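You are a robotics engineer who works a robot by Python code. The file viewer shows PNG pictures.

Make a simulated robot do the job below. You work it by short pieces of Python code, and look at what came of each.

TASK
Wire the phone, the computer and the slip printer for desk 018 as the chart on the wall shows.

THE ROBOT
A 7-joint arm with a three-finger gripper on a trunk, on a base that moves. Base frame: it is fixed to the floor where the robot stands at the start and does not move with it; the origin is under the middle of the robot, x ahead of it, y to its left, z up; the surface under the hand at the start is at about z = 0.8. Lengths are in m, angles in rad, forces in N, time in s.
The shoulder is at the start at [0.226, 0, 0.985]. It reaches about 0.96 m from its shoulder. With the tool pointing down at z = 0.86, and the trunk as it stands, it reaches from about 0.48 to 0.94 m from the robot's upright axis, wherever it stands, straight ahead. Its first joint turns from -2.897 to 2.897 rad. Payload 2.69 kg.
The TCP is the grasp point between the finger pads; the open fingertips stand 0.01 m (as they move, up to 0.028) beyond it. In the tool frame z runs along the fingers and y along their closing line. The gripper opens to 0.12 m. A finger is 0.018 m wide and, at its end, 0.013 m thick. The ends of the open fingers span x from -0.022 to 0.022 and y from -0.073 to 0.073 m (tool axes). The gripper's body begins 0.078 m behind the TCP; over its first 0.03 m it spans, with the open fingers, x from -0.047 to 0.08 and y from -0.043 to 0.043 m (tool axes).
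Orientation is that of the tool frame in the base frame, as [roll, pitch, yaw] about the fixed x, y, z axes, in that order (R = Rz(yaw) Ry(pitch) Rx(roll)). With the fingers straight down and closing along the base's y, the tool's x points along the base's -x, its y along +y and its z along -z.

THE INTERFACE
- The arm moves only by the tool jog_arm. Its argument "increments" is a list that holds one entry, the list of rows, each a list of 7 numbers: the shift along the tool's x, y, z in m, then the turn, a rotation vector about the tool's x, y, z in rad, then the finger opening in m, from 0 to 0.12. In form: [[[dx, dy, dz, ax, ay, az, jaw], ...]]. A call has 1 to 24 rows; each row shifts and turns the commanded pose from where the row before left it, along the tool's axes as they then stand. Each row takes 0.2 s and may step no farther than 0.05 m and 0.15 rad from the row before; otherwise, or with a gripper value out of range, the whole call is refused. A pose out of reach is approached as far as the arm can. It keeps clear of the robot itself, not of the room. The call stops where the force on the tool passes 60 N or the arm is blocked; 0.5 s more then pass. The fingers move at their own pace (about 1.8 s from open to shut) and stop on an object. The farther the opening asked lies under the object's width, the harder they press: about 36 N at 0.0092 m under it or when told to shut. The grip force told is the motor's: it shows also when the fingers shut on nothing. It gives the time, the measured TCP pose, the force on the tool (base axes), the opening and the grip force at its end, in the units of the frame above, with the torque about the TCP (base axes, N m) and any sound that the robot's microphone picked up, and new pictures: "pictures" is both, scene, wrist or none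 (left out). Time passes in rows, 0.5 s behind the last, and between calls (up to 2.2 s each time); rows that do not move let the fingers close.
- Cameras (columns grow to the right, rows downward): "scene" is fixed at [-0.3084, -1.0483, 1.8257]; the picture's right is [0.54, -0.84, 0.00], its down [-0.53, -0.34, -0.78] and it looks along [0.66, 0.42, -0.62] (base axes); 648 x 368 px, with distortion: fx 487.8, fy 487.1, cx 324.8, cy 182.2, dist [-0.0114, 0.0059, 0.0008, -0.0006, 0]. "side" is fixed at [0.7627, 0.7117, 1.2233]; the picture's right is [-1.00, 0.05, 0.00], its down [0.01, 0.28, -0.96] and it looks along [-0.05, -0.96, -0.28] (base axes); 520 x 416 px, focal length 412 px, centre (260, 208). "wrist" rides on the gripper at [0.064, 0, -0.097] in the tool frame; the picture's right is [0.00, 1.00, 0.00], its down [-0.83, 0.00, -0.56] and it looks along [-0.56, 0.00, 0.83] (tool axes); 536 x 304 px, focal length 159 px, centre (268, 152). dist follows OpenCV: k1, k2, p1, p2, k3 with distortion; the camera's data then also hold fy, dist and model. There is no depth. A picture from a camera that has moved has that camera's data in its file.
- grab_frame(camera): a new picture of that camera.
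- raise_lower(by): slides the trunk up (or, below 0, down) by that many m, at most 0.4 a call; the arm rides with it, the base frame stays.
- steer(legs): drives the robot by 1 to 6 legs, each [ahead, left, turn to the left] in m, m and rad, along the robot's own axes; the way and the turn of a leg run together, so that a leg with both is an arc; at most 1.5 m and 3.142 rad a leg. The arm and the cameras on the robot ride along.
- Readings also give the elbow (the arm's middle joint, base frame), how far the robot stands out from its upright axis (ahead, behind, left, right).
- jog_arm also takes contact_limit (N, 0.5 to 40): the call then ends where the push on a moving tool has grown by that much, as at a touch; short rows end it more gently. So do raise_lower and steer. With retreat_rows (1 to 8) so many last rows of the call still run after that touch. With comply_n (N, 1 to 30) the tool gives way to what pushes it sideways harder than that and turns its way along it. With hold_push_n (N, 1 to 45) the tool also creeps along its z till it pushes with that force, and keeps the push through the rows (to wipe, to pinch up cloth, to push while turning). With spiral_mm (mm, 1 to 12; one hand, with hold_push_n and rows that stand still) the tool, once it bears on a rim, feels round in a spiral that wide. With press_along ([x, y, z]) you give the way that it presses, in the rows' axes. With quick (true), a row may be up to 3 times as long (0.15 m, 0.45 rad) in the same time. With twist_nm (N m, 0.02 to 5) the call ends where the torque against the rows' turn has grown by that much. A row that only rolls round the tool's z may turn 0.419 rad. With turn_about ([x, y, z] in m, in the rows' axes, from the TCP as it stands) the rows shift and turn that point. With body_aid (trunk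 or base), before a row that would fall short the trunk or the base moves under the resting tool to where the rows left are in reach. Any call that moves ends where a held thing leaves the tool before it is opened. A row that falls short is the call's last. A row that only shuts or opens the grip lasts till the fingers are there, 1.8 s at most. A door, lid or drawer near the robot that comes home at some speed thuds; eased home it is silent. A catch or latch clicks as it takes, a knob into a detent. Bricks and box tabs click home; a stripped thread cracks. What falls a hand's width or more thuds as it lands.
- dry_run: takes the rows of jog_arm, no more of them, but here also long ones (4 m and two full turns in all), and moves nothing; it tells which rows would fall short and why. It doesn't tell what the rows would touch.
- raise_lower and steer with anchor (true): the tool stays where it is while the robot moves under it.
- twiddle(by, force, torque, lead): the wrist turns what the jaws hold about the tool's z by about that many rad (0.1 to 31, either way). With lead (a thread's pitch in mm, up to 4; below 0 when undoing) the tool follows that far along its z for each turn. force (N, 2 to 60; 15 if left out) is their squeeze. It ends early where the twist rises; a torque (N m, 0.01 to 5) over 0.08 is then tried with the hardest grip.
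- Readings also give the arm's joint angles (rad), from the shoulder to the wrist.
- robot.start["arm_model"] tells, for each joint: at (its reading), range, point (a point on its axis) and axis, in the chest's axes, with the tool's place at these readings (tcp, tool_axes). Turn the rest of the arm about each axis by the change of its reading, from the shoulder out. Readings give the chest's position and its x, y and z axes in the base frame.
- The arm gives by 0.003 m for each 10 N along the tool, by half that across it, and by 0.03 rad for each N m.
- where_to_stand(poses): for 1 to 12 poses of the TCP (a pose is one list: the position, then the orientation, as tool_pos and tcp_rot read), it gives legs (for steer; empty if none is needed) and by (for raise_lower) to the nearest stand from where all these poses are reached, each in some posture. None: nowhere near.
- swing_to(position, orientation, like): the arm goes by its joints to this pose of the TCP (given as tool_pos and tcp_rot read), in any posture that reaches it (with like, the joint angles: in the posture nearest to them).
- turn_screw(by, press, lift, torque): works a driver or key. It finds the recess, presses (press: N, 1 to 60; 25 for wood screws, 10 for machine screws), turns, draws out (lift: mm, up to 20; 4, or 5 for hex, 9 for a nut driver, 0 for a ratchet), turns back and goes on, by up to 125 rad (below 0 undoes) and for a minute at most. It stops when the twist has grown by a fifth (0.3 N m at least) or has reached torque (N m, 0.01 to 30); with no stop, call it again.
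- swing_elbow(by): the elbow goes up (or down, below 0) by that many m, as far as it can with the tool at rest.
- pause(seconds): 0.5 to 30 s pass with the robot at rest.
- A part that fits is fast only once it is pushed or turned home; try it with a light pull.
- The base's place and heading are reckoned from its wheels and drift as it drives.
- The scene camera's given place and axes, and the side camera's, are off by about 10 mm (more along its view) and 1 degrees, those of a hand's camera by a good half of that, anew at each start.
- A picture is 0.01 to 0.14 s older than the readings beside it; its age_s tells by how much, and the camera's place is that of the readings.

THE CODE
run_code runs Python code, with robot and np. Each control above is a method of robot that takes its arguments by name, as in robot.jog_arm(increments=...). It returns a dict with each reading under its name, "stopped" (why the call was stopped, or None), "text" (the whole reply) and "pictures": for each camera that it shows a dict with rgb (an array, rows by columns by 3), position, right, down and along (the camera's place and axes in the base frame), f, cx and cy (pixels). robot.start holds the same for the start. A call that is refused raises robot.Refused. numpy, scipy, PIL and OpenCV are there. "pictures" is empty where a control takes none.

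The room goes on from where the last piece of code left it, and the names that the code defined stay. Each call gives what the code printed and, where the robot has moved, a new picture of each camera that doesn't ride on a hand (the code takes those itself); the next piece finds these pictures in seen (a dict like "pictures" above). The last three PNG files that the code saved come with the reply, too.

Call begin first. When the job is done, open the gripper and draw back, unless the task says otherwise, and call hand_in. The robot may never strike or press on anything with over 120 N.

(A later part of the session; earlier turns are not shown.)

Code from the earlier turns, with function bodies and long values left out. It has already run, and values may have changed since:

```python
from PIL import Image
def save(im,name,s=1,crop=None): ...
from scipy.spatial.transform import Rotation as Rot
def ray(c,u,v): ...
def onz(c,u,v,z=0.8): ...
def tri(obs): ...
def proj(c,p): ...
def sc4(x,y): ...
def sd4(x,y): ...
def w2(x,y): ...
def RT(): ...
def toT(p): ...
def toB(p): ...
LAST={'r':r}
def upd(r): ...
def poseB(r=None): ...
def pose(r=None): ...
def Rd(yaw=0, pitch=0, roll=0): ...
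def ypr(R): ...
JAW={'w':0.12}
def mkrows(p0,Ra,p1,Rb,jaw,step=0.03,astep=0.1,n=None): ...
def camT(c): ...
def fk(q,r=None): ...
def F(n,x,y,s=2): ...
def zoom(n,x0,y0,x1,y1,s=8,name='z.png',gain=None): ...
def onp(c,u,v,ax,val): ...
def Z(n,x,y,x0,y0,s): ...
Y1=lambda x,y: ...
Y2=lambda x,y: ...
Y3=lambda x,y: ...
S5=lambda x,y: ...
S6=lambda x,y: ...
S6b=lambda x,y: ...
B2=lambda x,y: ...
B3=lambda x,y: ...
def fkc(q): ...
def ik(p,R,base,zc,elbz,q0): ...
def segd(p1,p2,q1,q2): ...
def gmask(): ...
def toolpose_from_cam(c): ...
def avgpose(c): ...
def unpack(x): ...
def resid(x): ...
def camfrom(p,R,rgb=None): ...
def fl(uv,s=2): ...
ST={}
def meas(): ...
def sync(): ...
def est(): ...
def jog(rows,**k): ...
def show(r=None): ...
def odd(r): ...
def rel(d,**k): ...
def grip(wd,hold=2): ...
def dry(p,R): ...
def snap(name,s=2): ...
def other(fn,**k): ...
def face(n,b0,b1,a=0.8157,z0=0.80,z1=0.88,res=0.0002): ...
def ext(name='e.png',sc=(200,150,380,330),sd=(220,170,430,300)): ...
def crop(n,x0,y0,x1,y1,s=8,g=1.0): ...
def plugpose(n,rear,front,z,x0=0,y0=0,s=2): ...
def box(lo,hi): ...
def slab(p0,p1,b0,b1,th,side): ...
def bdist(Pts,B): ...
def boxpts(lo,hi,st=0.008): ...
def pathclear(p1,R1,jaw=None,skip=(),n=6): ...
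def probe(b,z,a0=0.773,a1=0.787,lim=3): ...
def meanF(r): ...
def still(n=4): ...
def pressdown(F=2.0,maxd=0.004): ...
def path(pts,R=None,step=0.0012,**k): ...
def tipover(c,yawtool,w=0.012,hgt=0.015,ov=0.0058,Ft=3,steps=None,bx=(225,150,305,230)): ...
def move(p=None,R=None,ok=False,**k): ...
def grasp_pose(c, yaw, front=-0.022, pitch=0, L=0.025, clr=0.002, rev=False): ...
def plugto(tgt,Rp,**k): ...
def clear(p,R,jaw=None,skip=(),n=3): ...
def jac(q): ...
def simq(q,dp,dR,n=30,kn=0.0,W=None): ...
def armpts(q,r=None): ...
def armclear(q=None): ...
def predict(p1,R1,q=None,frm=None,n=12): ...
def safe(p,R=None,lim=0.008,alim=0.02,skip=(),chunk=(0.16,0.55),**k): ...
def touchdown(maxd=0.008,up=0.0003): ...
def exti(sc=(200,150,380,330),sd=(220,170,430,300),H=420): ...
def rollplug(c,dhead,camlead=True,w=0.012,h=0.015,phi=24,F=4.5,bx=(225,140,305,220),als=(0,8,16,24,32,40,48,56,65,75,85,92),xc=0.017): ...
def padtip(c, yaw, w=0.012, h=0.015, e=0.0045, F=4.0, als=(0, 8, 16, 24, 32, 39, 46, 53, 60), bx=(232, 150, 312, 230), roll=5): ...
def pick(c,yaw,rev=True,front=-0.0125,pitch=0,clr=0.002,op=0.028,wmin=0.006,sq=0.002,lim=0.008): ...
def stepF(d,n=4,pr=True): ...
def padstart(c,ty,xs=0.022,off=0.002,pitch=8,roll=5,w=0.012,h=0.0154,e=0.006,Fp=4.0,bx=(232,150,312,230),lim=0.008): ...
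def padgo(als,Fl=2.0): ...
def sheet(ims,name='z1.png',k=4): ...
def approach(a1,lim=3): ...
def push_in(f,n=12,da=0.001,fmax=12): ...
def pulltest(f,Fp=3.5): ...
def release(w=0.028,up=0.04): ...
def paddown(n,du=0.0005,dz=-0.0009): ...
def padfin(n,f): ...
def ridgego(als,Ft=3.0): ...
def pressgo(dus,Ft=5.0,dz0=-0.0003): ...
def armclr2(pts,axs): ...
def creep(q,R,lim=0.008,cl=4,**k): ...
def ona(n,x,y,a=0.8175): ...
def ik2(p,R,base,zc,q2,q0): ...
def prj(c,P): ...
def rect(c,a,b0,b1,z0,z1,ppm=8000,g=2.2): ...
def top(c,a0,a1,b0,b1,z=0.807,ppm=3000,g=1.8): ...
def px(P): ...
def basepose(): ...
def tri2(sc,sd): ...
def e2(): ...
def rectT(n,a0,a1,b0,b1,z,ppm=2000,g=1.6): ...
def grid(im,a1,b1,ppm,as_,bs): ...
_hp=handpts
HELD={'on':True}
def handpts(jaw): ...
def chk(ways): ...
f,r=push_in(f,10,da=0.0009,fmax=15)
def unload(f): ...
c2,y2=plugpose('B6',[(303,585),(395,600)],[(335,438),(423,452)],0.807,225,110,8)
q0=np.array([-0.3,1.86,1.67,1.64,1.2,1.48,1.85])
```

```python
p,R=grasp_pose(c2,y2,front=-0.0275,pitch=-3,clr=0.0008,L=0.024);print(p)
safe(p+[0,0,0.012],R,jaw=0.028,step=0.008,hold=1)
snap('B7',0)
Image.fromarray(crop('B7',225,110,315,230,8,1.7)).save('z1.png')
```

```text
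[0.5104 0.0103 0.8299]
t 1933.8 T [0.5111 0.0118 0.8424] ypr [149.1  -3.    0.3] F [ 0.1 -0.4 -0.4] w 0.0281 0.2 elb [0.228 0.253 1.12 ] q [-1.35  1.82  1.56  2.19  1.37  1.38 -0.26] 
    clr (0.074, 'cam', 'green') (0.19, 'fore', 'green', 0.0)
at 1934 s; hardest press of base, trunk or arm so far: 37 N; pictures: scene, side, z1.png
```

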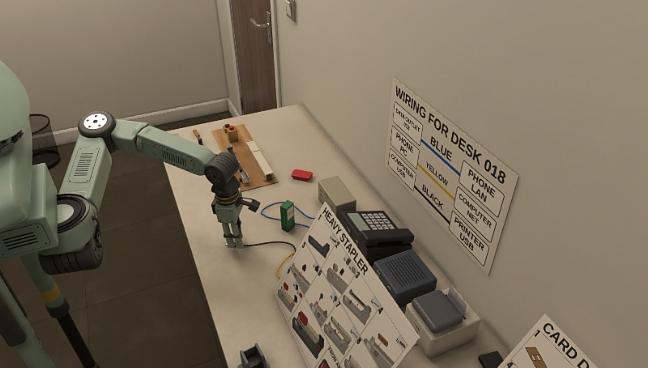

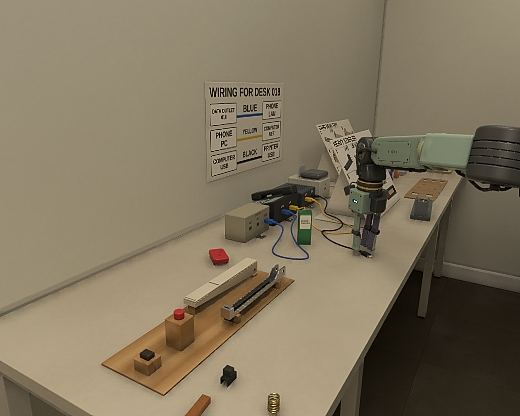

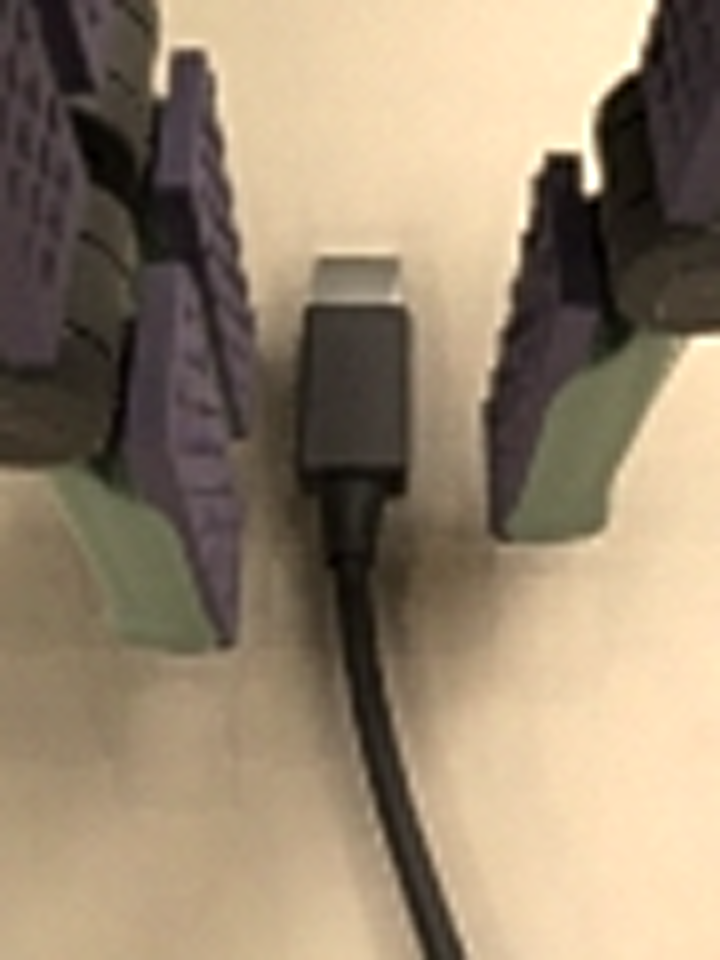

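```python
c2b,y2b=plugpose('B7',[(299,467),(408,467)],[(308,304),(408,304)],0.807,225,110,8)
p,R=grasp_pose(c2b,(y2+y2b)/2,front=-0.0275,pitch=-3,clr=0.0008,L=0.024);print(p)
safe([p[0],p[1],0.836],R,step=0.004,quiet=True)
r=touchdown(0.010,up=0)
rel([0,0,0.0007],quiet=True,hold=1);show()
snap('B8',0)
Image.fromarray(np.hstack([crop(n,240,115,300,205,9,1.9) for n in('A3','B8')])).save('z1.png')
```

```text
rear [0.5075 0.0116 0.807 ] front [0.4869 0.0245 0.807 ] len 0.0243 yaw 148.0 widths 0.0138 0.0136
[0.5091 0.0108 0.8299]
  touchdown [0.5097 0.0097 0.8292] True
t 1938.0 T [0.5097 0.0097 0.8292] ypr [148.6  -3.    0.2] F [ 0.6 -0.1  0. ] w 0.0281 0.0 elb [0.23  0.254 1.113] q [-1.35  1.81  1.59  2.2   1.4   1.36 -0.27]
at 1938 s; hardest press of base, trunk or arm so far: 37 N; pictures: scene, side, z1.png
```

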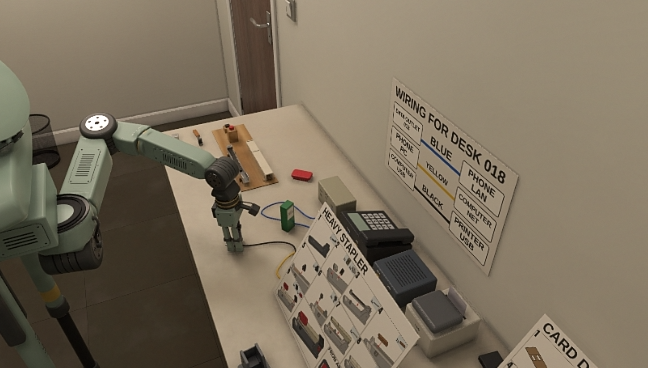

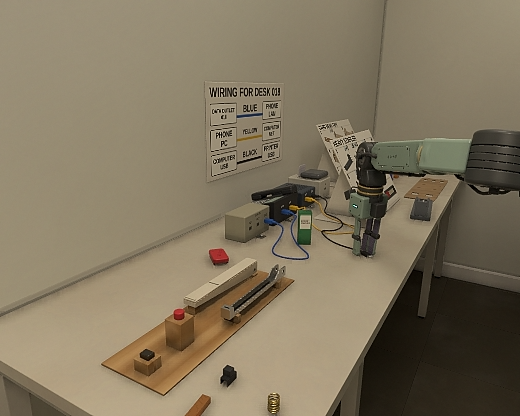

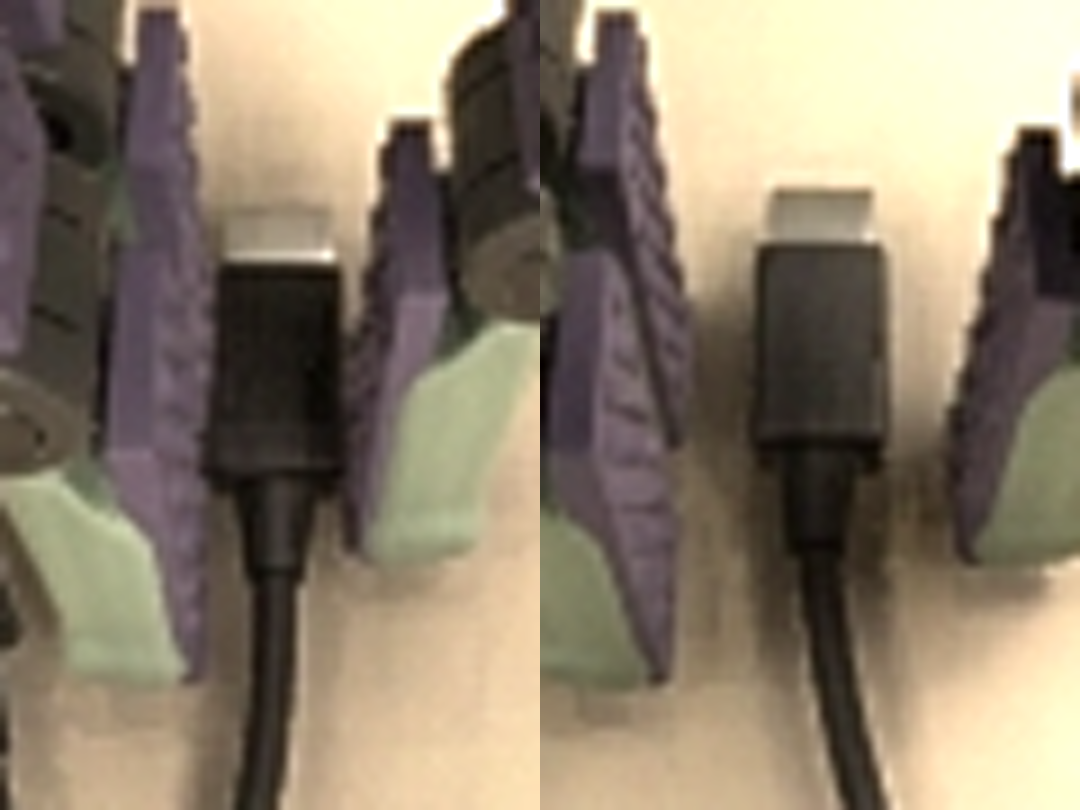

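```python
grip(0.017,0);r=grip(0.004,2)
ZG=ST['pm'][2];print('ZG',ZG,est()[0])
snap('B9',0)
rel([0.006,-0.004,0.03],step=0.005,hold=1)
snap('C0',0);HELD['on']=True
def handpts(jaw):
    d=_hp(jaw)
    if HELD['on']: d['plug']=boxpts((-0.0385,-0.008,0.019),(0.0,0.008,0.029))
    return d
Image.fromarray(np.hstack([crop(n,240,115,300,205,9,1.9) for n in('B9','C0')])).save('z1.png')
```

```text
t 1938.7 T [0.5097 0.0097 0.8297] ypr [148.7  -3.    0.2] F [ 0.6 -0.5 -0.7] w 0.0168 0.0 elb [0.23  0.254 1.113] q [-1.35  1.81  1.59  2.2   1.4   1.36 -0.27] 
   >> mean force: [0.07, 0.01, -0.21]
t 1939.8 T [0.5097 0.0097 0.8297] ypr [148.6  -3.    0.2] F [ 0.3 -0.1 -0.4] w 0.015 35.4 elb [0.23  0.254 1.113] q [-1.35  1.81  1.59  2.2   1.4   1.36 -0.27] 
   >> mean force: [-0.03, 0.22, -0.09]
ZG 0.8297204097201516 [0.5097 0.0097 0.8297]
t 1941.5 T [0.5165 0.0059 0.8598] ypr [148.6  -3.1   0.2] F [-0.1  0.4  0.3] w 0.015 35.2 elb [0.234 0.245 1.129] q [-1.34  1.84  1.53  2.17  1.33  1.4  -0.26]
at 1942 s; hardest press of base, trunk or arm so far: 37 N; pictures: scene, side, z1.png
```

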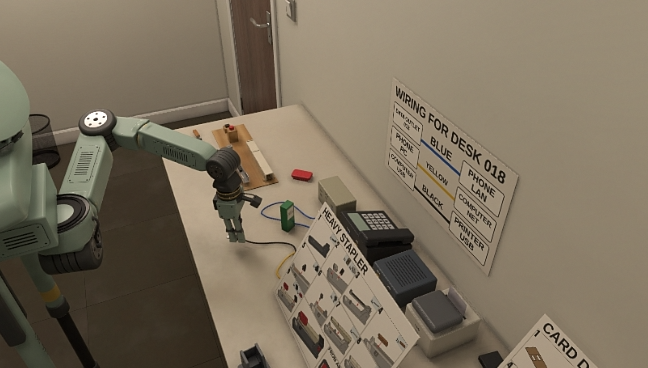

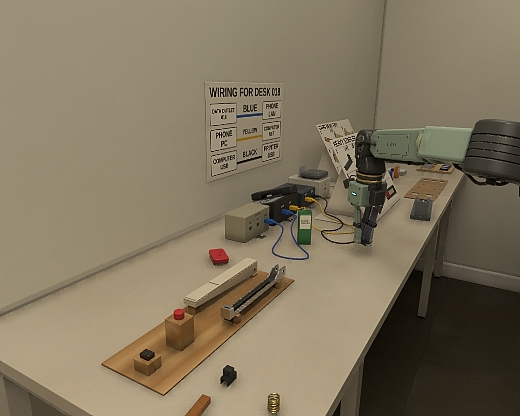

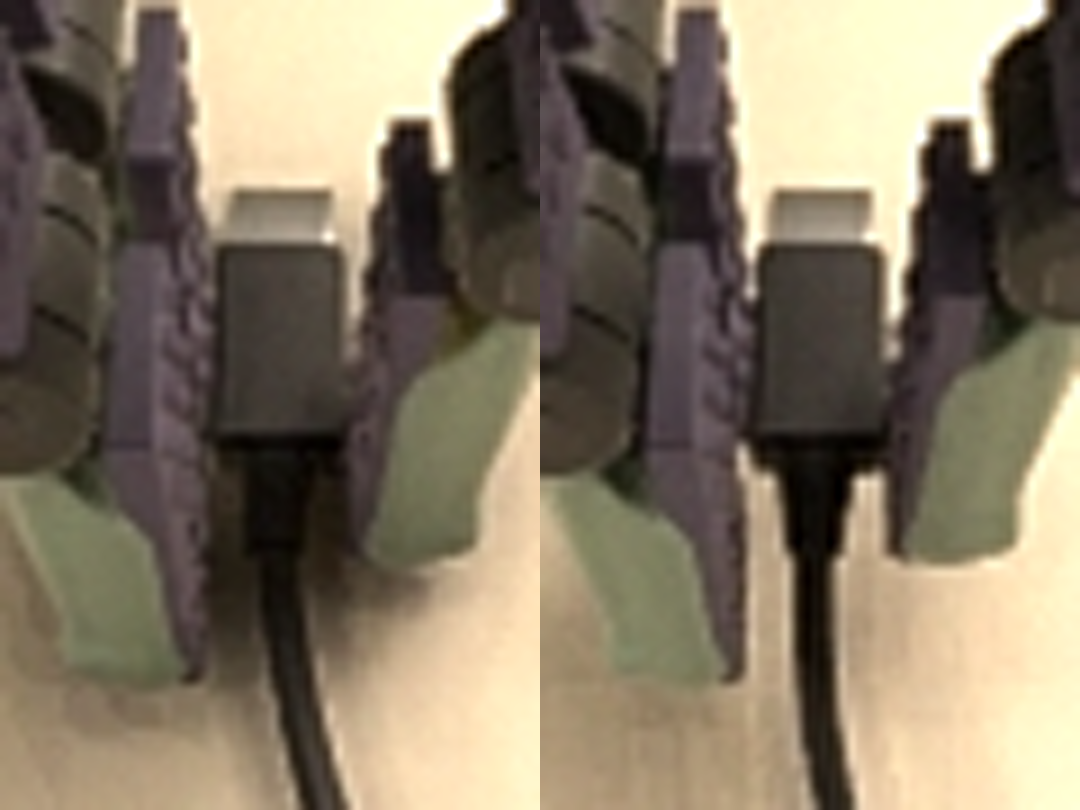

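```python
safe([0.54,-0.02,0.95],Rd(135,-3),step=0.012,astep=0.06,quiet=True)
safe([0.59,-0.045,1.02],Rd(95,0),step=0.012,astep=0.06)
safe([0.69,-0.075,1.08],Rd(40,3),step=0.012,astep=0.06)
ext('z1.png',sc=(170,80,420,310),sd=(230,100,450,300))
snap('C1')
```

```text
t 1947.0 T [ 0.5911 -0.0456  1.0206] ypr [95.3 -0.  -0.2] F [-0.7  0.2 -0.7] w 0.015 35.5 elb [0.324 0.188 1.171] q [-1.01  1.94  1.28  1.74  1.16  1.77  0.67] 
    clr (0.097, 'fing', 'green') (0.223, 'fore', 'board', 0.0)
t 1951.5 T [ 0.6903 -0.0739  1.08  ] ypr [39.8  3.   0. ] F [-0.9 -0.   0.2] w 0.015 35.8 elb [0.401 0.102 1.176] q [-0.67  1.96  1.29  1.26  1.32  1.93  1.79] 
    clr (0.103, 'fing', 'board') (0.229, 'fore', 'board', 0.0)
at 1952 s; hardest press of base, trunk or arm so far: 37 N; pictures: scene, side, z1.png, C1.png
```

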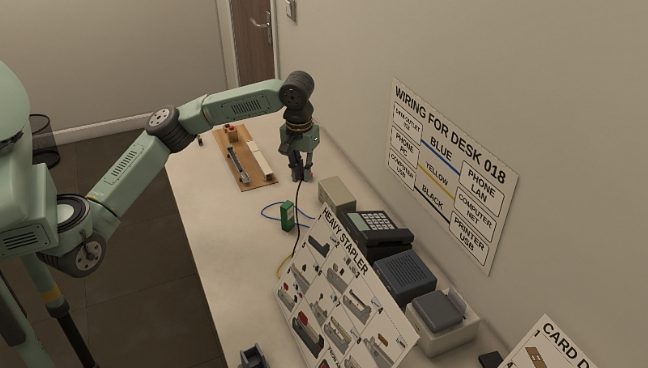

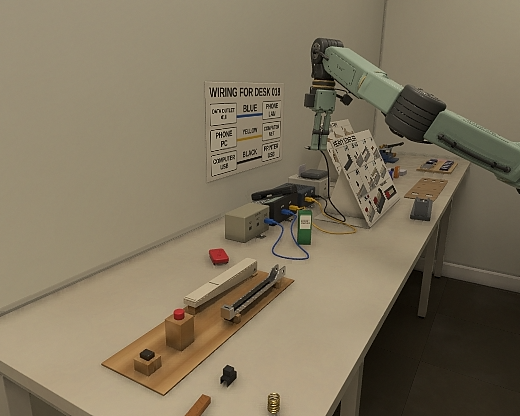

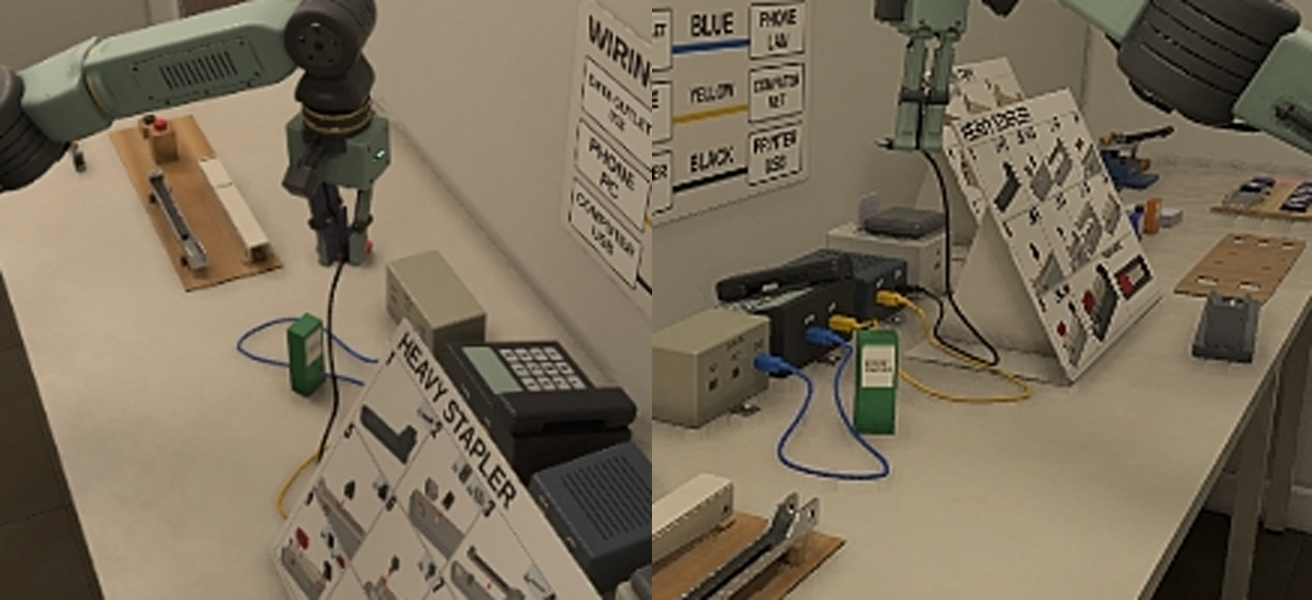

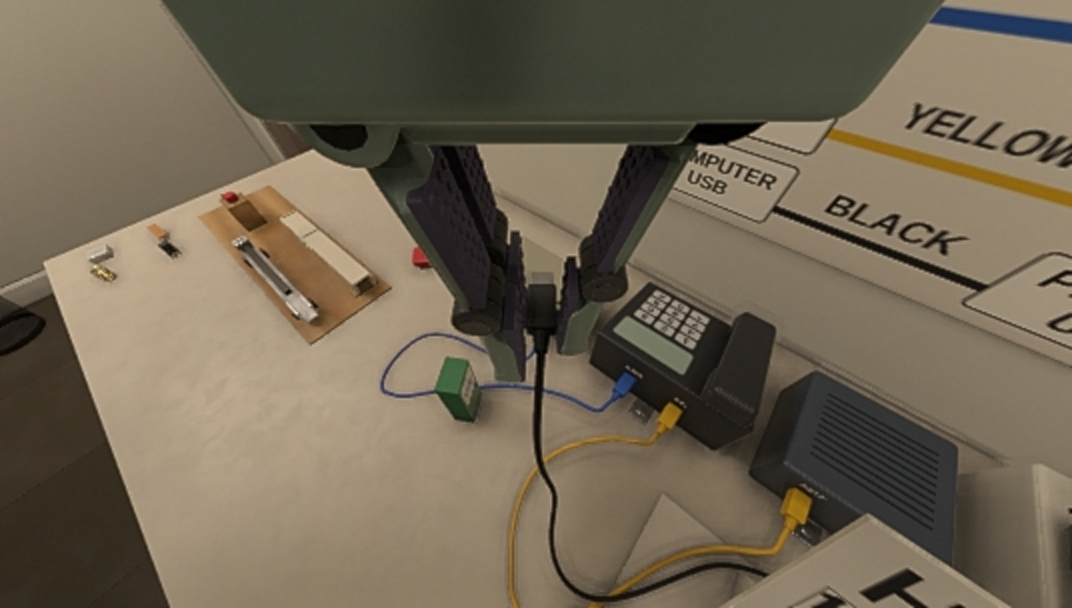

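```python
safe([0.72,-0.085,1.06],Rd(15,5),step=0.012,astep=0.06,quiet=True)
other(robot.steer,legs=[[0.11,-0.07,0.0]],anchor=True);print(basepose())
safe([0.81,-0.13,1.04],Rd(0,-3),step=0.01,astep=0.05)
bp=basepose()
other(robot.steer,legs=[[0.118-bp[0],0.0,0.0]],anchor=True);print(basepose())
safe([0.8206,-0.1537,1.0409],Rd(0,-8),step=0.008,astep=0.04,hold=1)
snap('C2')
ims=[grid(rectT(n,0.72,0.86,-0.55,0.05,0.802),0.86,0.05,2000,[0.8,0.75],[0,-0.1,-0.2,-0.3,-0.4,-0.5]) for n in('C2','A7','r2')]
Image.fromarray(np.vstack(ims)).save('z1.png')
```

```text
t 1956.6 T [ 0.7162 -0.0854  1.0605] ypr [14.7  5.1  0.2] F [-0.2 -0.3  1. ] w 0.015 35.3 elb [0.44  0.12  1.151] q [-0.99  1.87  1.14  1.66  1.29  1.9   2.12] 
[ 0.0095 -0.1535  0.974 ]
t 1959.2 T [ 0.8101 -0.1282  1.041 ] ypr [ 0.  -2.9 -0.1] F [0.1 0.7 0.1] w 0.015 35.3 elb [0.521 0.03  1.153] q [-0.64  1.9   1.35  1.18  1.31  1.94  2.54] 
    clr (0.08, 'body', 'board') (0.134, 'fore', 'wall', 0.0)
t 1961.9 T [ 0.8106 -0.1281  1.0408] ypr [ 0.2 -2.8 -0.2] F [-0.1  0.2  0.3] w 0.015 35.7 elb [0.573 0.103 1.149] q [-0.91  1.88  1.21  1.66  1.18  1.92  2.28] 
[ 0.1155 -0.1569  0.7448]
t 1963.2 T [ 0.8215 -0.1533  1.0396] ypr [ 0.2 -7.9  0.2] F [ 0.2  0.2 -1.1] w 0.015 35.5 elb [0.592 0.074 1.168] q [-0.81  1.94  1.3   1.54  1.09  1.92  2.29] 
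    clr (0.083, 'plug', 'handset') (0.102, 'fore', 'wall', 0.0)
at 1963 s; hardest press of base, trunk or arm so far: 37 N; pictures: scene, side, C2.png, z1.png
```

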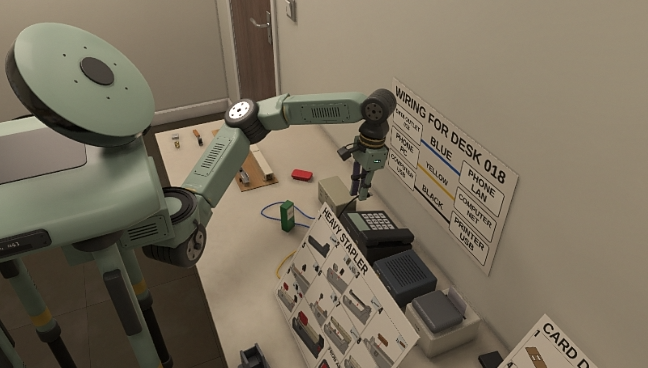

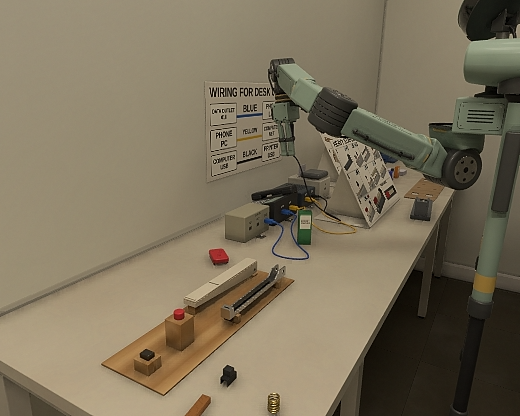

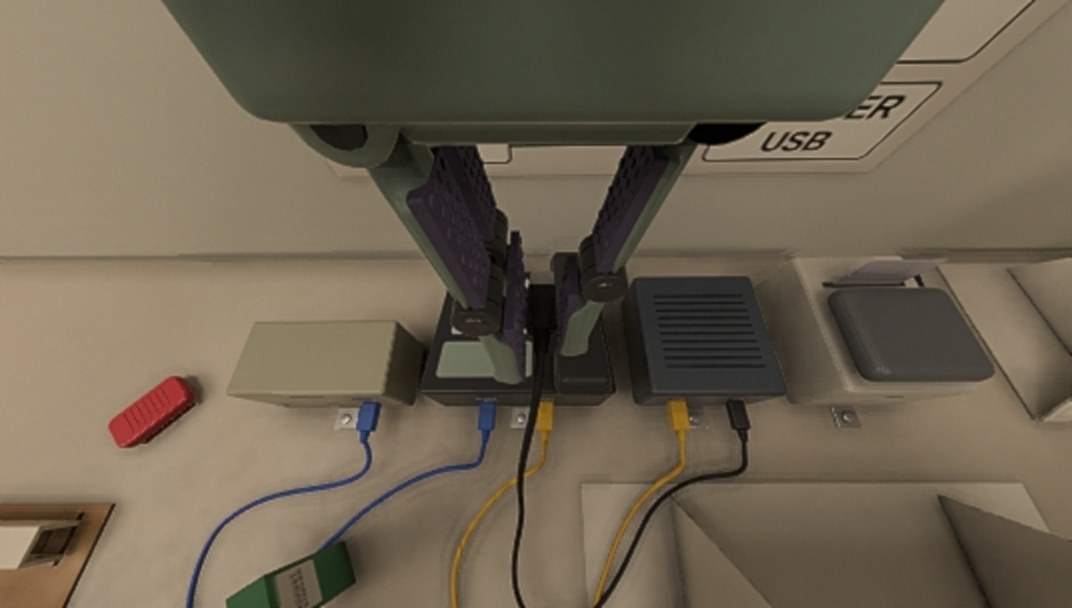

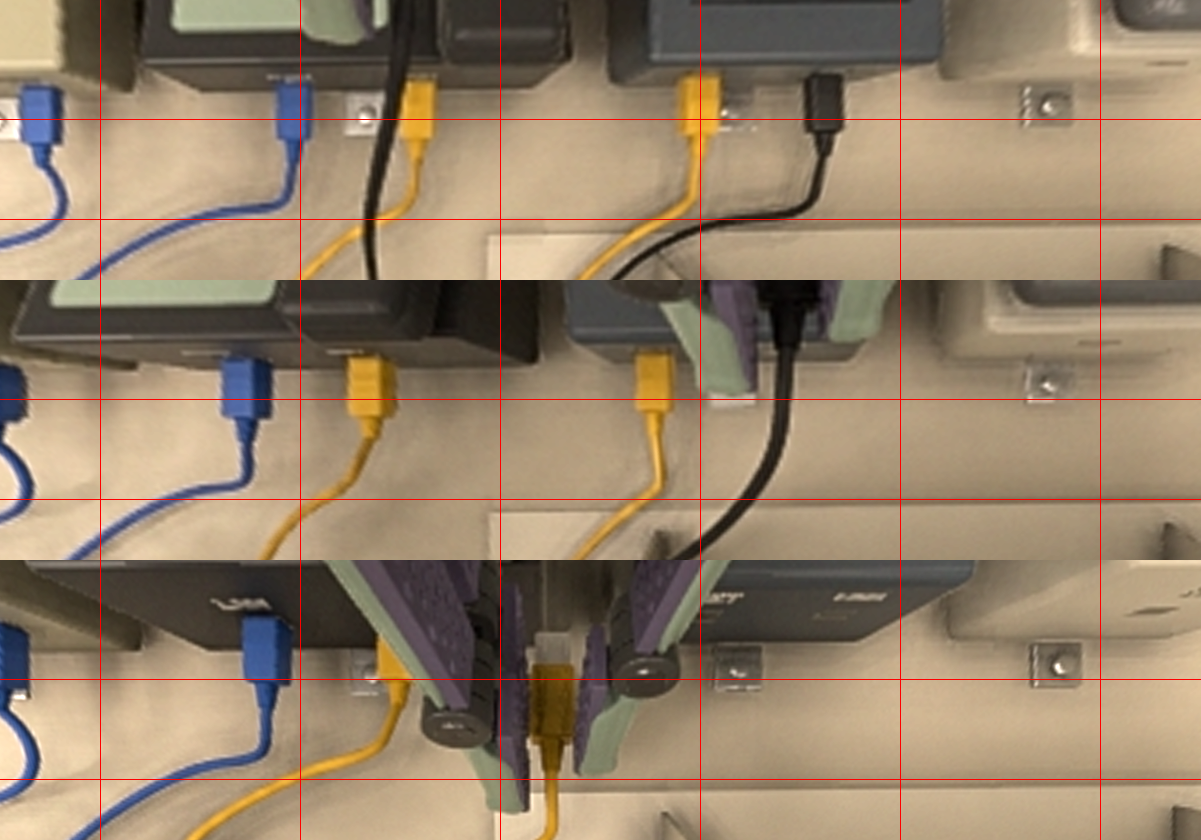

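```python
for n,xy in(('A8',(773,254)),('B3',(762,306)),('r3',(904,256))): print(n,ona(n,*xy,0.821))
print(tri([F('A8',773,254),F('B3',762,306),F('r3',904,256)]))
bs=-0.474
ways=[([0.815,-0.19,1.0],Rd(0,-14)),([0.815,-0.343,0.995],Rd(0,-14)),([0.812,bs,0.995],Rd(0,-14)),([0.795,bs,0.96],Rd(0,-18)),([0.772,bs,0.935],Rd(0,-18)),([0.772,bs,0.885],Rd(0,-10)),([0.777,bs,0.864],Rd(0,-3))]
chk(ways)
```

```text
A8 [ 0.821  -0.4765  0.8364]
B3 [ 0.821  -0.4787  0.8337]
r3 [ 0.821  -0.4819  0.8341]
(array([ 0.8174, -0.4727,  0.8412]), [0.0006, 0.0004, 0.0008])
[ 0.815 -0.19   1.   ] [ -0. -14.   0.] (0.038, 'plug', 'handset') (0.084, 'fore', 'wall', 0.0) [-0.72  1.89  1.38  1.54  1.06  1.92  2.22]
[ 0.815 -0.343  0.995] [ -0. -14.   0.] (0.036, 'plug', 'handset') (0.084, 'fore', 'wall', 0.0) [-0.37  1.9   1.45  1.4   1.04  1.85  2.03]
[ 0.812 -0.474  0.995] [ -0. -14.   0.] (0.053, 'plug', 'lid') (0.012, 'upper', 'board', 1.0) [-0.01  1.9   1.52  1.12  1.06  1.85  1.97]
[ 0.795 -0.474  0.96 ] [ -0. -18.   0.] (0.016, 'plug', 'lid') (-0.005, 'upper', 'board', 1.0) [-0.04  1.84  1.53  1.19  1.04  1.82  1.93]
[ 0.772 -0.474  0.935] [ -0. -18.   0.] (0.007, 'cam', 'board') (-0.005, 'upper', 'board', 1.0) [-0.08  1.81  1.54  1.32  1.04  1.76  1.86]
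[ 0.772 -0.474  0.885] [ -0. -10.   0.] (0.005, 'cam', 'board') (-0.004, 'upper', 'board', 1.0) [-0.13  1.8   1.59  1.49  1.18  1.61  1.8 ]
[ 0.777 -0.474  0.864] [-0. -3.  0.] (0.001, 'plug', 'printer') (0.003, 'upper', 'board', 1.0) [-0.15  1.81  1.63  1.58  1.28  1.52  1.74]
at 1963 s; hardest press of base, trunk or arm so far: 37 N; pictures: none, as the robot has not moved
```

```python
ways=[([0.815,-0.343,0.995],Rd(0,-14)),([0.812,bs,0.995],Rd(0,-12)),([0.80,bs,0.96],Rd(0,-15)),([0.776,bs,0.94],Rd(0,-20)),([0.771,bs,0.91],Rd(0,-16)),([0.775,bs,0.88],Rd(0,-8)),([0.778,bs,0.864],Rd(0,-3)),([0.792,bs,0.864],Rd(0,-3))]
for p_,R_ in ways: print(p_,clear(np.array(p_),R_)[:2])
for q2 in (1.86,2.0):
  for base in ((0.1155,0.0),(0.1155,-0.05),(0.1155,-0.1),(0.1155,-0.157),(0.1155,-0.22),(0.07,-0.22),(0.07,-0.3),(0.1155,-0.3)):
    out=[]
    for p_,R_ in ways:
        q,e,pts,axs=ik2(np.array(p_),R_,(base[0],base[1],0.015),1.028,q2,q0)
        c=armclr2(pts,axs);out.append('%.3f%s'%(c[0],c[1][0]) if e<0.01 else '  --  ')
    print(q2,base,out)
```

```text
[0.815, -0.343, 0.995] [(0.056, 'cam', 'board'), (0.074, 'wrist', 'wall')]
[0.812, -0.474, 0.995] [(0.05, 'cam', 'board'), (0.054, 'plug', 'lid')]
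[0.8, -0.474, 0.96] [(0.017, 'plug', 'lid'), (0.025, 'fing', 'lid')]
[0.776, -0.474, 0.94] [(0.013, 'cam', 'board'), (0.02, 'plug', 'lid')]
[0.771, -0.474, 0.91] [(0.01, 'cam', 'board'), (0.013, 'plug', 'printer')]
[0.775, -0.474, 0.88] [(0.005, 'plug', 'printer'), (0.011, 'cam', 'board')]
[0.778, -0.474, 0.864] [(0.0, 'plug', 'printer'), (0.013, 'cam', 'board')]
[0.792, -0.474, 0.864] [(-0.014, 'plug', 'printer'), (0.001, 'fing', 'printer')]
1.86 (0.1155, 0.0) ['0.082f', '  --  ', '0.028f', '0.014u', '0.008u', '0.012f', '0.008f', '0.008f']
1.86 (0.1155, -0.05) ['0.083f', '0.006u', '0.000u', '-0.001u', '0.004u', '0.011u', '0.013f', '0.010u']
1.86 (0.1155, -0.1) ['0.083f', '-0.001u', '-0.001u', '-0.001u', '0.005u', '0.012u', '0.015u', '0.012u']
1.86 (0.1155, -0.157) ['0.079f', '-0.000u', '0.000u', '0.001u', '0.007u', '0.013u', '0.016u', '0.013u']
1.86 (0.1155, -0.22) ['0.071f', '0.001u', '0.001u', '0.002u', '0.007u', '0.014u', '0.015f', '0.013u']
1.86 (0.07, -0.22) ['0.057f', '0.017u', '0.015u', '0.014u', '0.017u', '0.012f', '0.006f', '0.007f']
1.86 (0.07, -0.3) ['0.052f', '0.026u', '0.025u', '0.024u', '0.020f', '0.011f', '0.007f', '0.006f']
1.86 (0.1155, -0.3) ['0.060f', '0.006u', '0.006u', '0.006u', '0.011u', '0.015f', '0.009f', '0.011f']
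2.0 (0.1155, 0.0) ['0.083f', '  --  ', '0.039u', '0.044u', '0.044u', '0.040f', '0.034f', '0.035f']
2.0 (0.1155, -0.05) ['0.083f', '0.042u', '0.038u', '0.036u', '0.038u', '0.042u', '0.038f', '0.039f']
2.0 (0.1155, -0.1) ['0.083f', '0.040u', '0.037u', '0.036u', '0.039u', '0.043u', '0.041f', '0.041u']
2.0 (0.1155, -0.157) ['0.083f', '0.041u', '0.039u', '0.038u', '0.041u', '0.044u', '0.042f', '0.043f']
2.0 (0.1155, -0.22) ['0.083f', '0.044u', '0.042u', '0.041u', '0.043u', '0.047u', '0.041f', '0.042f']
2.0 (0.07, -0.22) ['0.083f', '0.058u', '0.055u', '0.053u', '0.051f', '0.042f', '0.033f', '0.036f']
2.0 (0.07, -0.3) ['0.083f', '0.066u', '0.064u', '0.061f', '0.051f', '0.042f', '0.030f', '0.033f']
2.0 (0.1155, -0.3) ['0.083f', '0.051u', '0.048u', '0.047u', '0.050u', '0.045f', '0.037f', '0.039f']
at 1963 s; hardest press of base, trunk or arm so far: 37 N; pictures: none, as the robot has not moved
```

```python
for z_,pt in ((0.97,-15),(0.95,-19),(0.93,-21),(0.91,-20),(0.89,-16),(0.875,-10),(0.864,-5)):
    best=max((clear(np.array([a_,bs,z_]),Rd(0,pt))[0][0],round(a_,3)) for a_ in np.arange(0.755,0.82,0.002));print(z_,pt,best)
def elbow_up(q2min=2.02):
    if LAST['r']['joint angles'][1]<q2min:
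        dz=min(0.1,0.33*(2.09-LAST['r']['joint angles'][1]))
        r=upd(robot.swing_elbow(by=float(dz)));pm,Rm=meas();ST['pm'],ST['Rm']=pm,Rm
        if np.linalg.norm(pm-ST['p'])>0.003: sync()
        if r['stopped']: print('elbow stop',r['stopped'])
def hop(p,R,seg=0.035,lim=0.006,aseg=0.09,**k):
    p0,Ra=est();p=np.array(p,float);rv=Rot.from_matrix(Ra.T@R).as_rotvec()
    n=max(1,int(np.ceil(max(np.linalg.norm(p-p0)/seg,np.linalg.norm(rv)/aseg))))
    for i in range(1,n+1):
        elbow_up();qa=LAST['r']['joint angles'][1]
        r=creep(p0+(p-p0)*i/n,Ra@Rot.from_rotvec(rv*i/n).as_matrix(),lim=lim,quiet=True,**k)
        print('  ',ST['pm'].round(4),'q2 %.2f->%.2f'%(qa,r['joint angles'][1]),armclear()[0],(RT().T@np.array(r['wrist_force'])).round(1))
        assert armclear()[0][0]>0.018
creep([0.815,-0.19,1.0],Rd(0,-14),quiet=True)
creep([0.815,-0.27,0.997],Rd(0,-14),quiet=True)
creep([0.815,-0.33,0.995],Rd(0,-14))
hop([0.813,-0.40,0.995],Rd(0,-13))
snap('C3')
```

```text
0.97 -15 (0.027, np.float64(0.819))
0.95 -19 (0.016, np.float64(0.783))
0.93 -21 (0.016, np.float64(0.775))
0.91 -20 (0.016, np.float64(0.769))
0.89 -16 (0.015, np.float64(0.769))
0.875 -10 (0.011, np.float64(0.769))
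0.864 -5 (0.008, np.float64(0.771))
t 1972.7 T [ 0.816  -0.3294  0.9945] ypr [  0.1 -14.2   0. ] F [ 0.3  0.3 -0.1] w 0.015 35.5 elb [ 0.666 -0.041  1.15 ] q [-0.4   1.9   1.44  1.42  1.04  1.86  2.04] 
    clr (0.052, 'fing', 'handset') (0.082, 'fore', 'wall', 0.0)
   [ 0.8145 -0.3523  0.9937] q2 2.11->2.02 (0.086, 'fore', 'wall', 0.0) [-0.5 -0.2  0.5]
   [ 0.8129 -0.3767  0.9954] q2 2.02->2.02 (0.088, 'fore', 'wall', 0.0) [-1.2  0.2 -0.2]
   [ 0.8133 -0.4002  0.9937] q2 2.09->2.01 (0.076, 'upper', 'board', 0.97) [ 0.6  0.3 -0.1]
at 1979 s; hardest press of base, trunk or arm so far: 37 N; pictures: scene, side, C3.png
```

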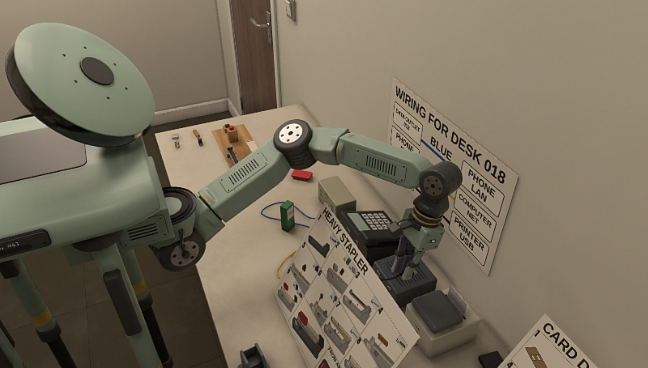

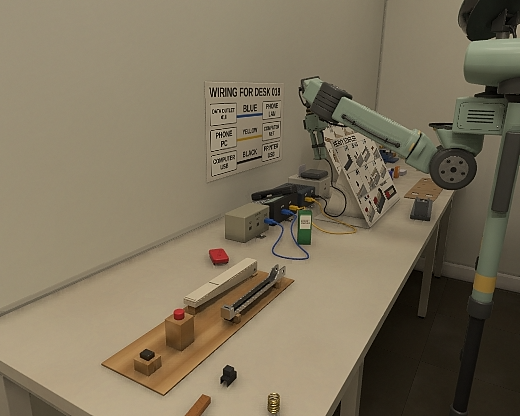

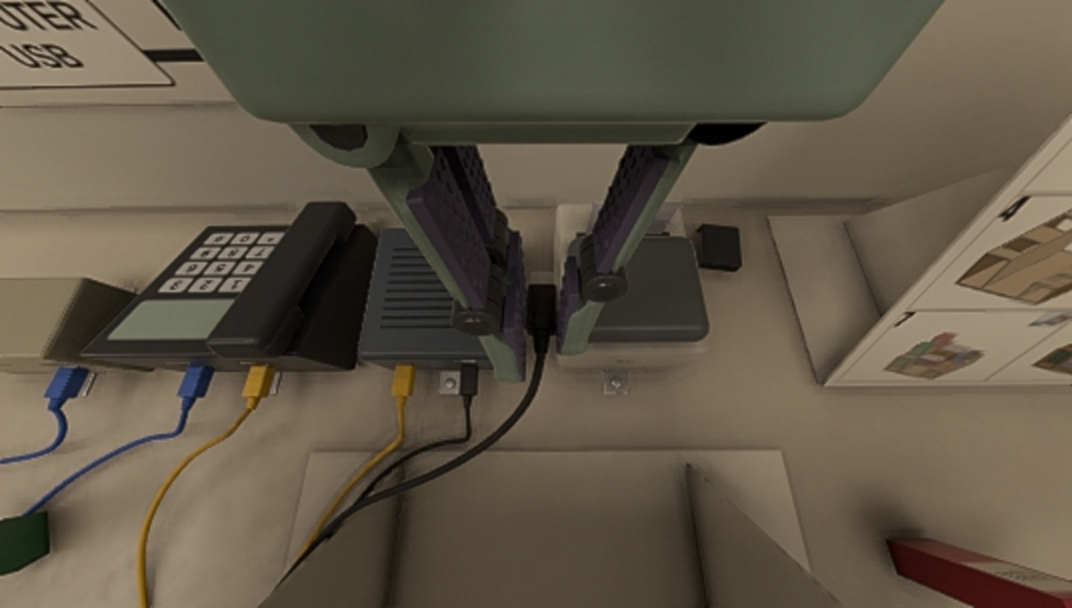

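```python
hop([0.812,bs,0.99],Rd(0,-14))
hop([0.797,bs,0.965],Rd(0,-17))
hop([0.783,bs,0.95],Rd(0,-19))
hop([0.775,bs,0.93],Rd(0,-21))
hop([0.769,bs,0.91],Rd(0,-20))
snap('C4')
ext('z1.png',sc=(230,100,480,340),sd=(270,60,450,260))
```

```text
[ 0.8114 -0.4231  0.9946] q2 2.08->2.00 (0.061, 'upper', 'board', 0.97) [-0.1  1.  -0.1]
   [ 0.8129 -0.4494  0.9928] q2 2.10->2.00 (0.049, 'upper', 'board', 0.97) [-0.7  0.3  0.6]
   [ 0.8119 -0.4748  0.9904] q2 2.10->2.03 (0.05, 'upper', 'board', 0.97) [ 0.8 -1.2  0.7]
   [ 0.7968 -0.4734  0.9643] q2 2.03->1.99 (0.037, 'upper', 'board', 1.0) [-1.  -0.7 -0.4]
   [ 0.7825 -0.4742  0.9511] q2 2.08->1.99 (0.037, 'upper', 'board', 1.0) [ 0.4  0.8 -0.5]
   [ 0.7748 -0.4733  0.9289] q2 2.09->1.97 (0.03, 'upper', 'board', 1.0) [ 0.1 -0.4 -0.7]
   [ 0.7696 -0.474   0.9092] q2 2.09->2.01 (0.041, 'upper', 'board', 1.0) [0.9 0.3 0. ]
at 1994 s; hardest press of base, trunk or arm so far: 37 N; pictures: scene, side, C4.png, z1.png
```

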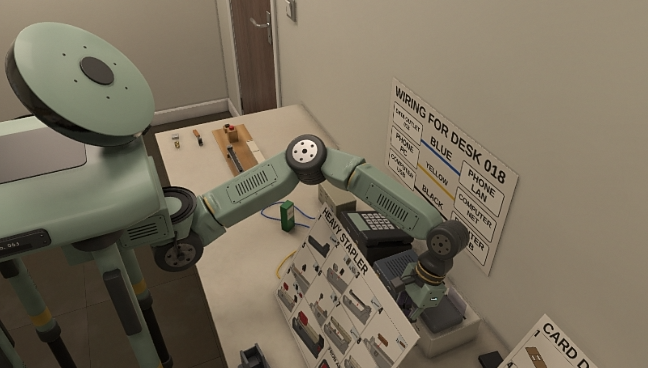

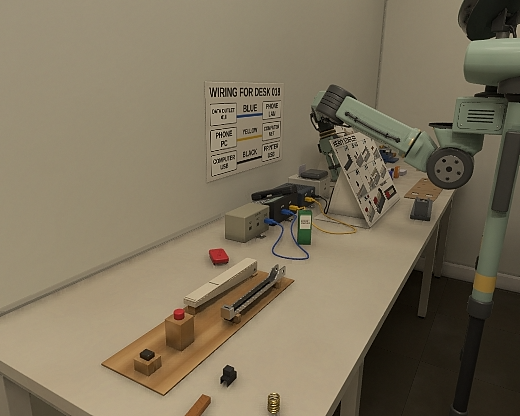

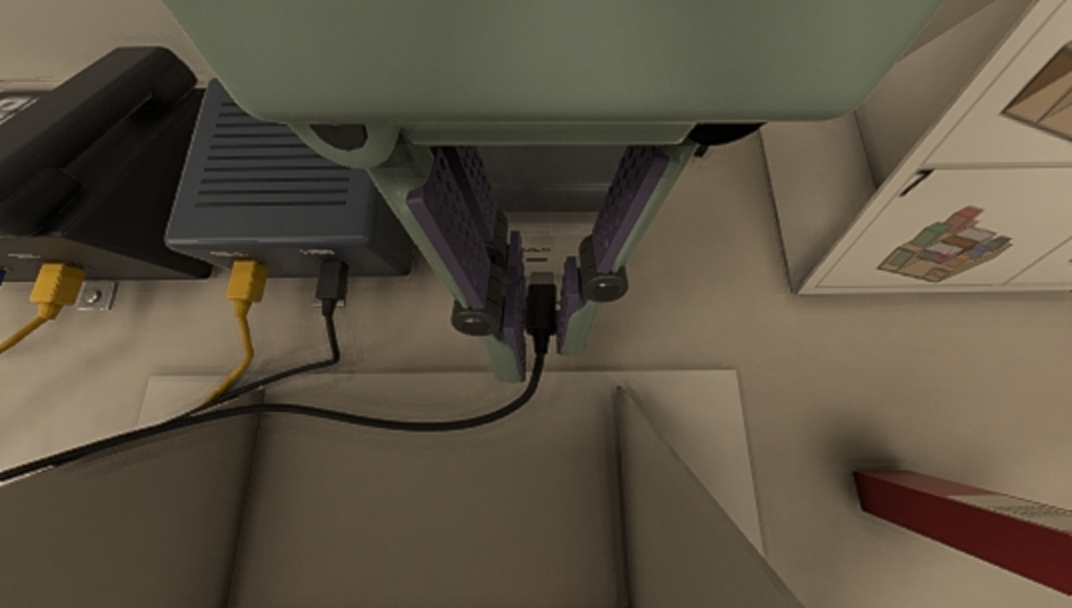

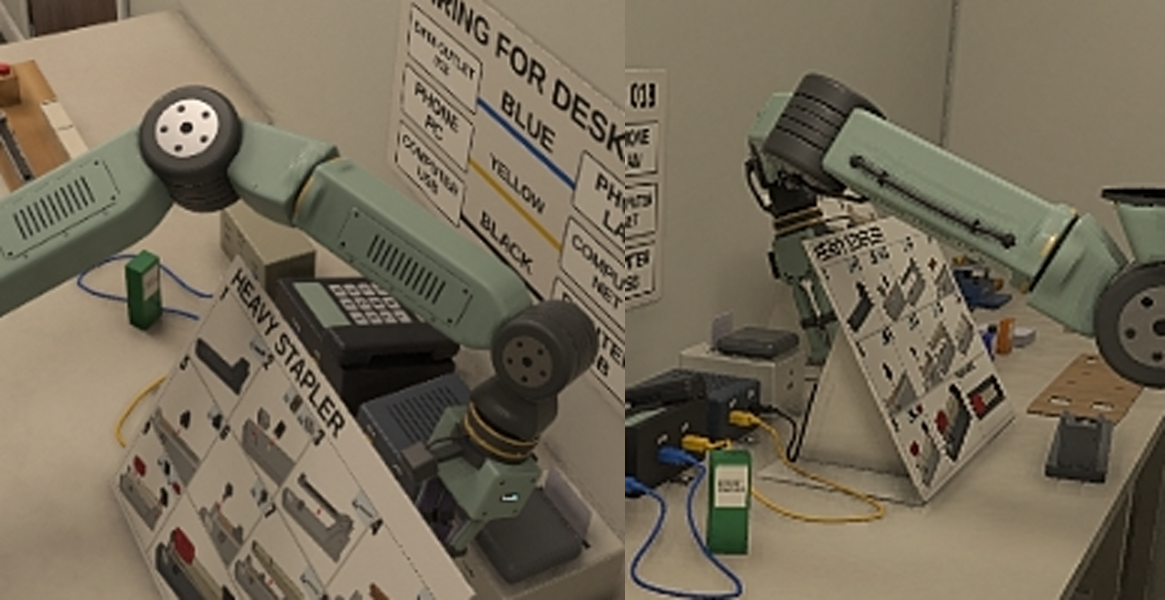

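```python
hop([0.769,-0.473,0.89],Rd(0,-16))
hop([0.770,-0.473,0.875],Rd(0,-10),aseg=0.12)
hop([0.7745,-0.4725,0.864],Rd(0,-3),aseg=0.07,lim=0.002,hold=1)
snap('C5')
Image.fromarray(crop('C5',245,110,295,170,14,2.0)).save('z1.png')
```

```text
[ 0.7698 -0.4745  0.8897] q2 2.10->2.04 (0.051, 'upper', 'board', 0.97) [ 0.7  0.  -0.1]
   [ 0.7711 -0.4727  0.8753] q2 2.04->2.00 (0.045, 'upper', 'board', 0.97) [ 0.6  0.6 -0.4]
   [ 0.7712 -0.4724  0.8699] q2 2.10->2.06 (0.05, 'fore', 'board', 0.1) [0.3 0.3 0.6]
   [ 0.7745 -0.4722  0.8642] q2 2.06->2.05 (0.041, 'fore', 'board', 0.07) [ 0.6  0.4 -0.6]
at 2000 s; hardest press of base, trunk or arm so far: 37 N; pictures: scene, side, C5.png, z1.png
```

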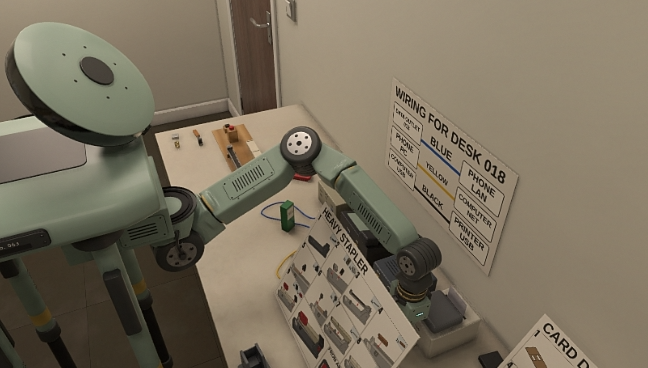

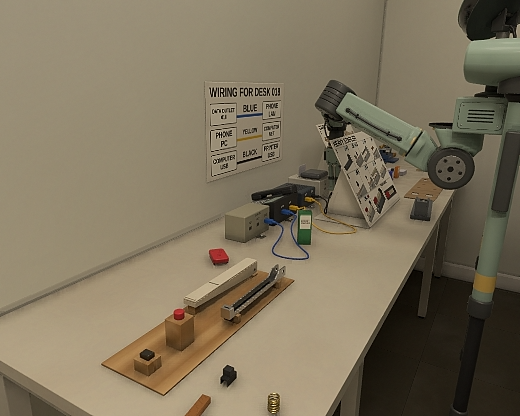

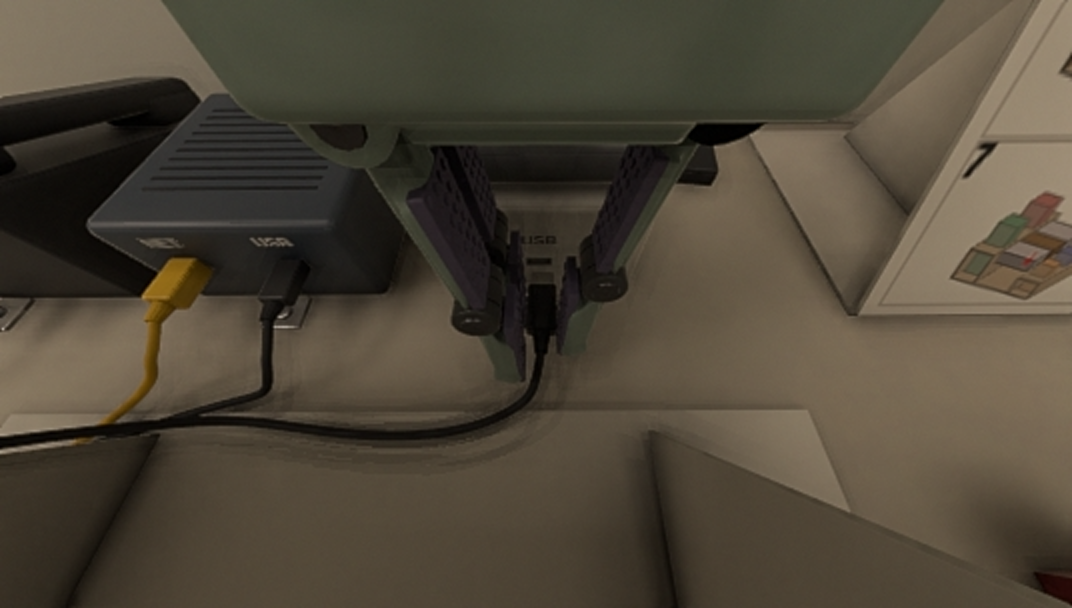

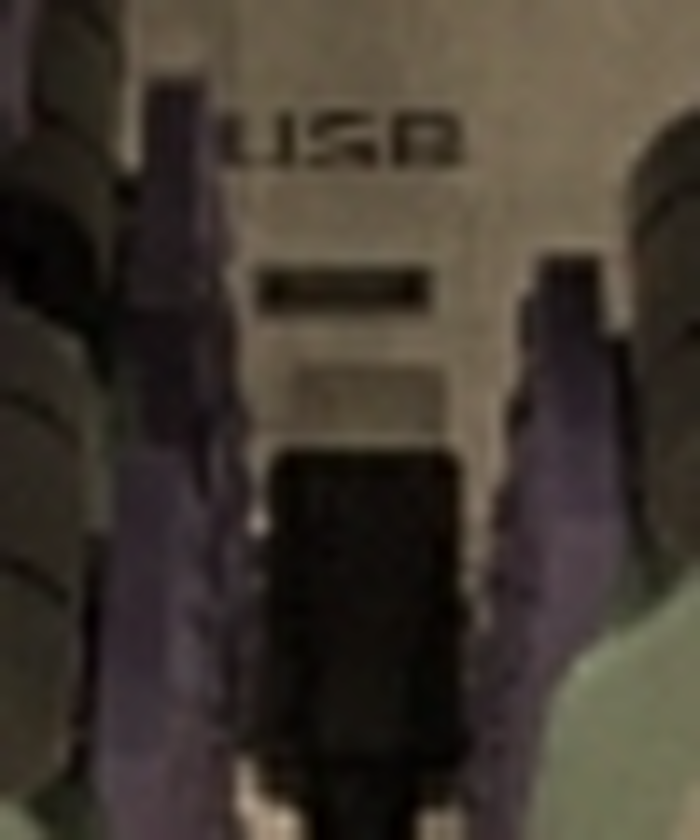

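```python
print('socket',ona('C5',2*(245+343/14),2*(110+289/14),0.820))
print('tip',onz(*Z('C5',368,365,245,110,14),0.8404),'body front',onz(*Z('C5',366,450,245,110,14),0.842))
print(tri([F('C5',2*(245+343/14),2*(110+289/14)),F('C4',537,259.5),F('A8',773,254),F('B3',762,306)]))
p0,Ra=est()
jog(mkrows(p0,Ra,np.array([0.7795,p0[1]+0.0017,0.864]),Rd(0,-3),JAW['w'],0.001),contact_limit=3);jog([[0,0,0,0,0,0,JAW['w']]]*2);show();print(armclear())
snap('C6',0)
Image.fromarray(crop('C6',245,110,295,170,14,2.4)).save('z1.png')
```

```text
socket [ 0.82   -0.4711  0.8359]
tip [ 0.8093 -0.4731  0.8404] body front [ 0.8006 -0.4729  0.842 ]
(array([ 0.8166, -0.4715,  0.8421]), [0.0012, 0.0002, 0.0007, 0.0009])
t 2002.3 T [ 0.7789 -0.4712  0.864 ] ypr [ 0.1 -3.1  0.3] F [-0.4 -0.4 -0.6] w 0.015 35.4 elb [ 0.688 -0.128  1.145] q [-0.14  1.91  1.74  1.57  1.18  1.43  1.78] 
   >> mean force: [0.07, 0.07, 0.01]
[(0.027, 'fore', 'board', 0.66), (0.027, 'upper', 'board', 1.0)]
at 2002 s; hardest press of base, trunk or arm so far: 37 N; pictures: scene, side, z1.png
```

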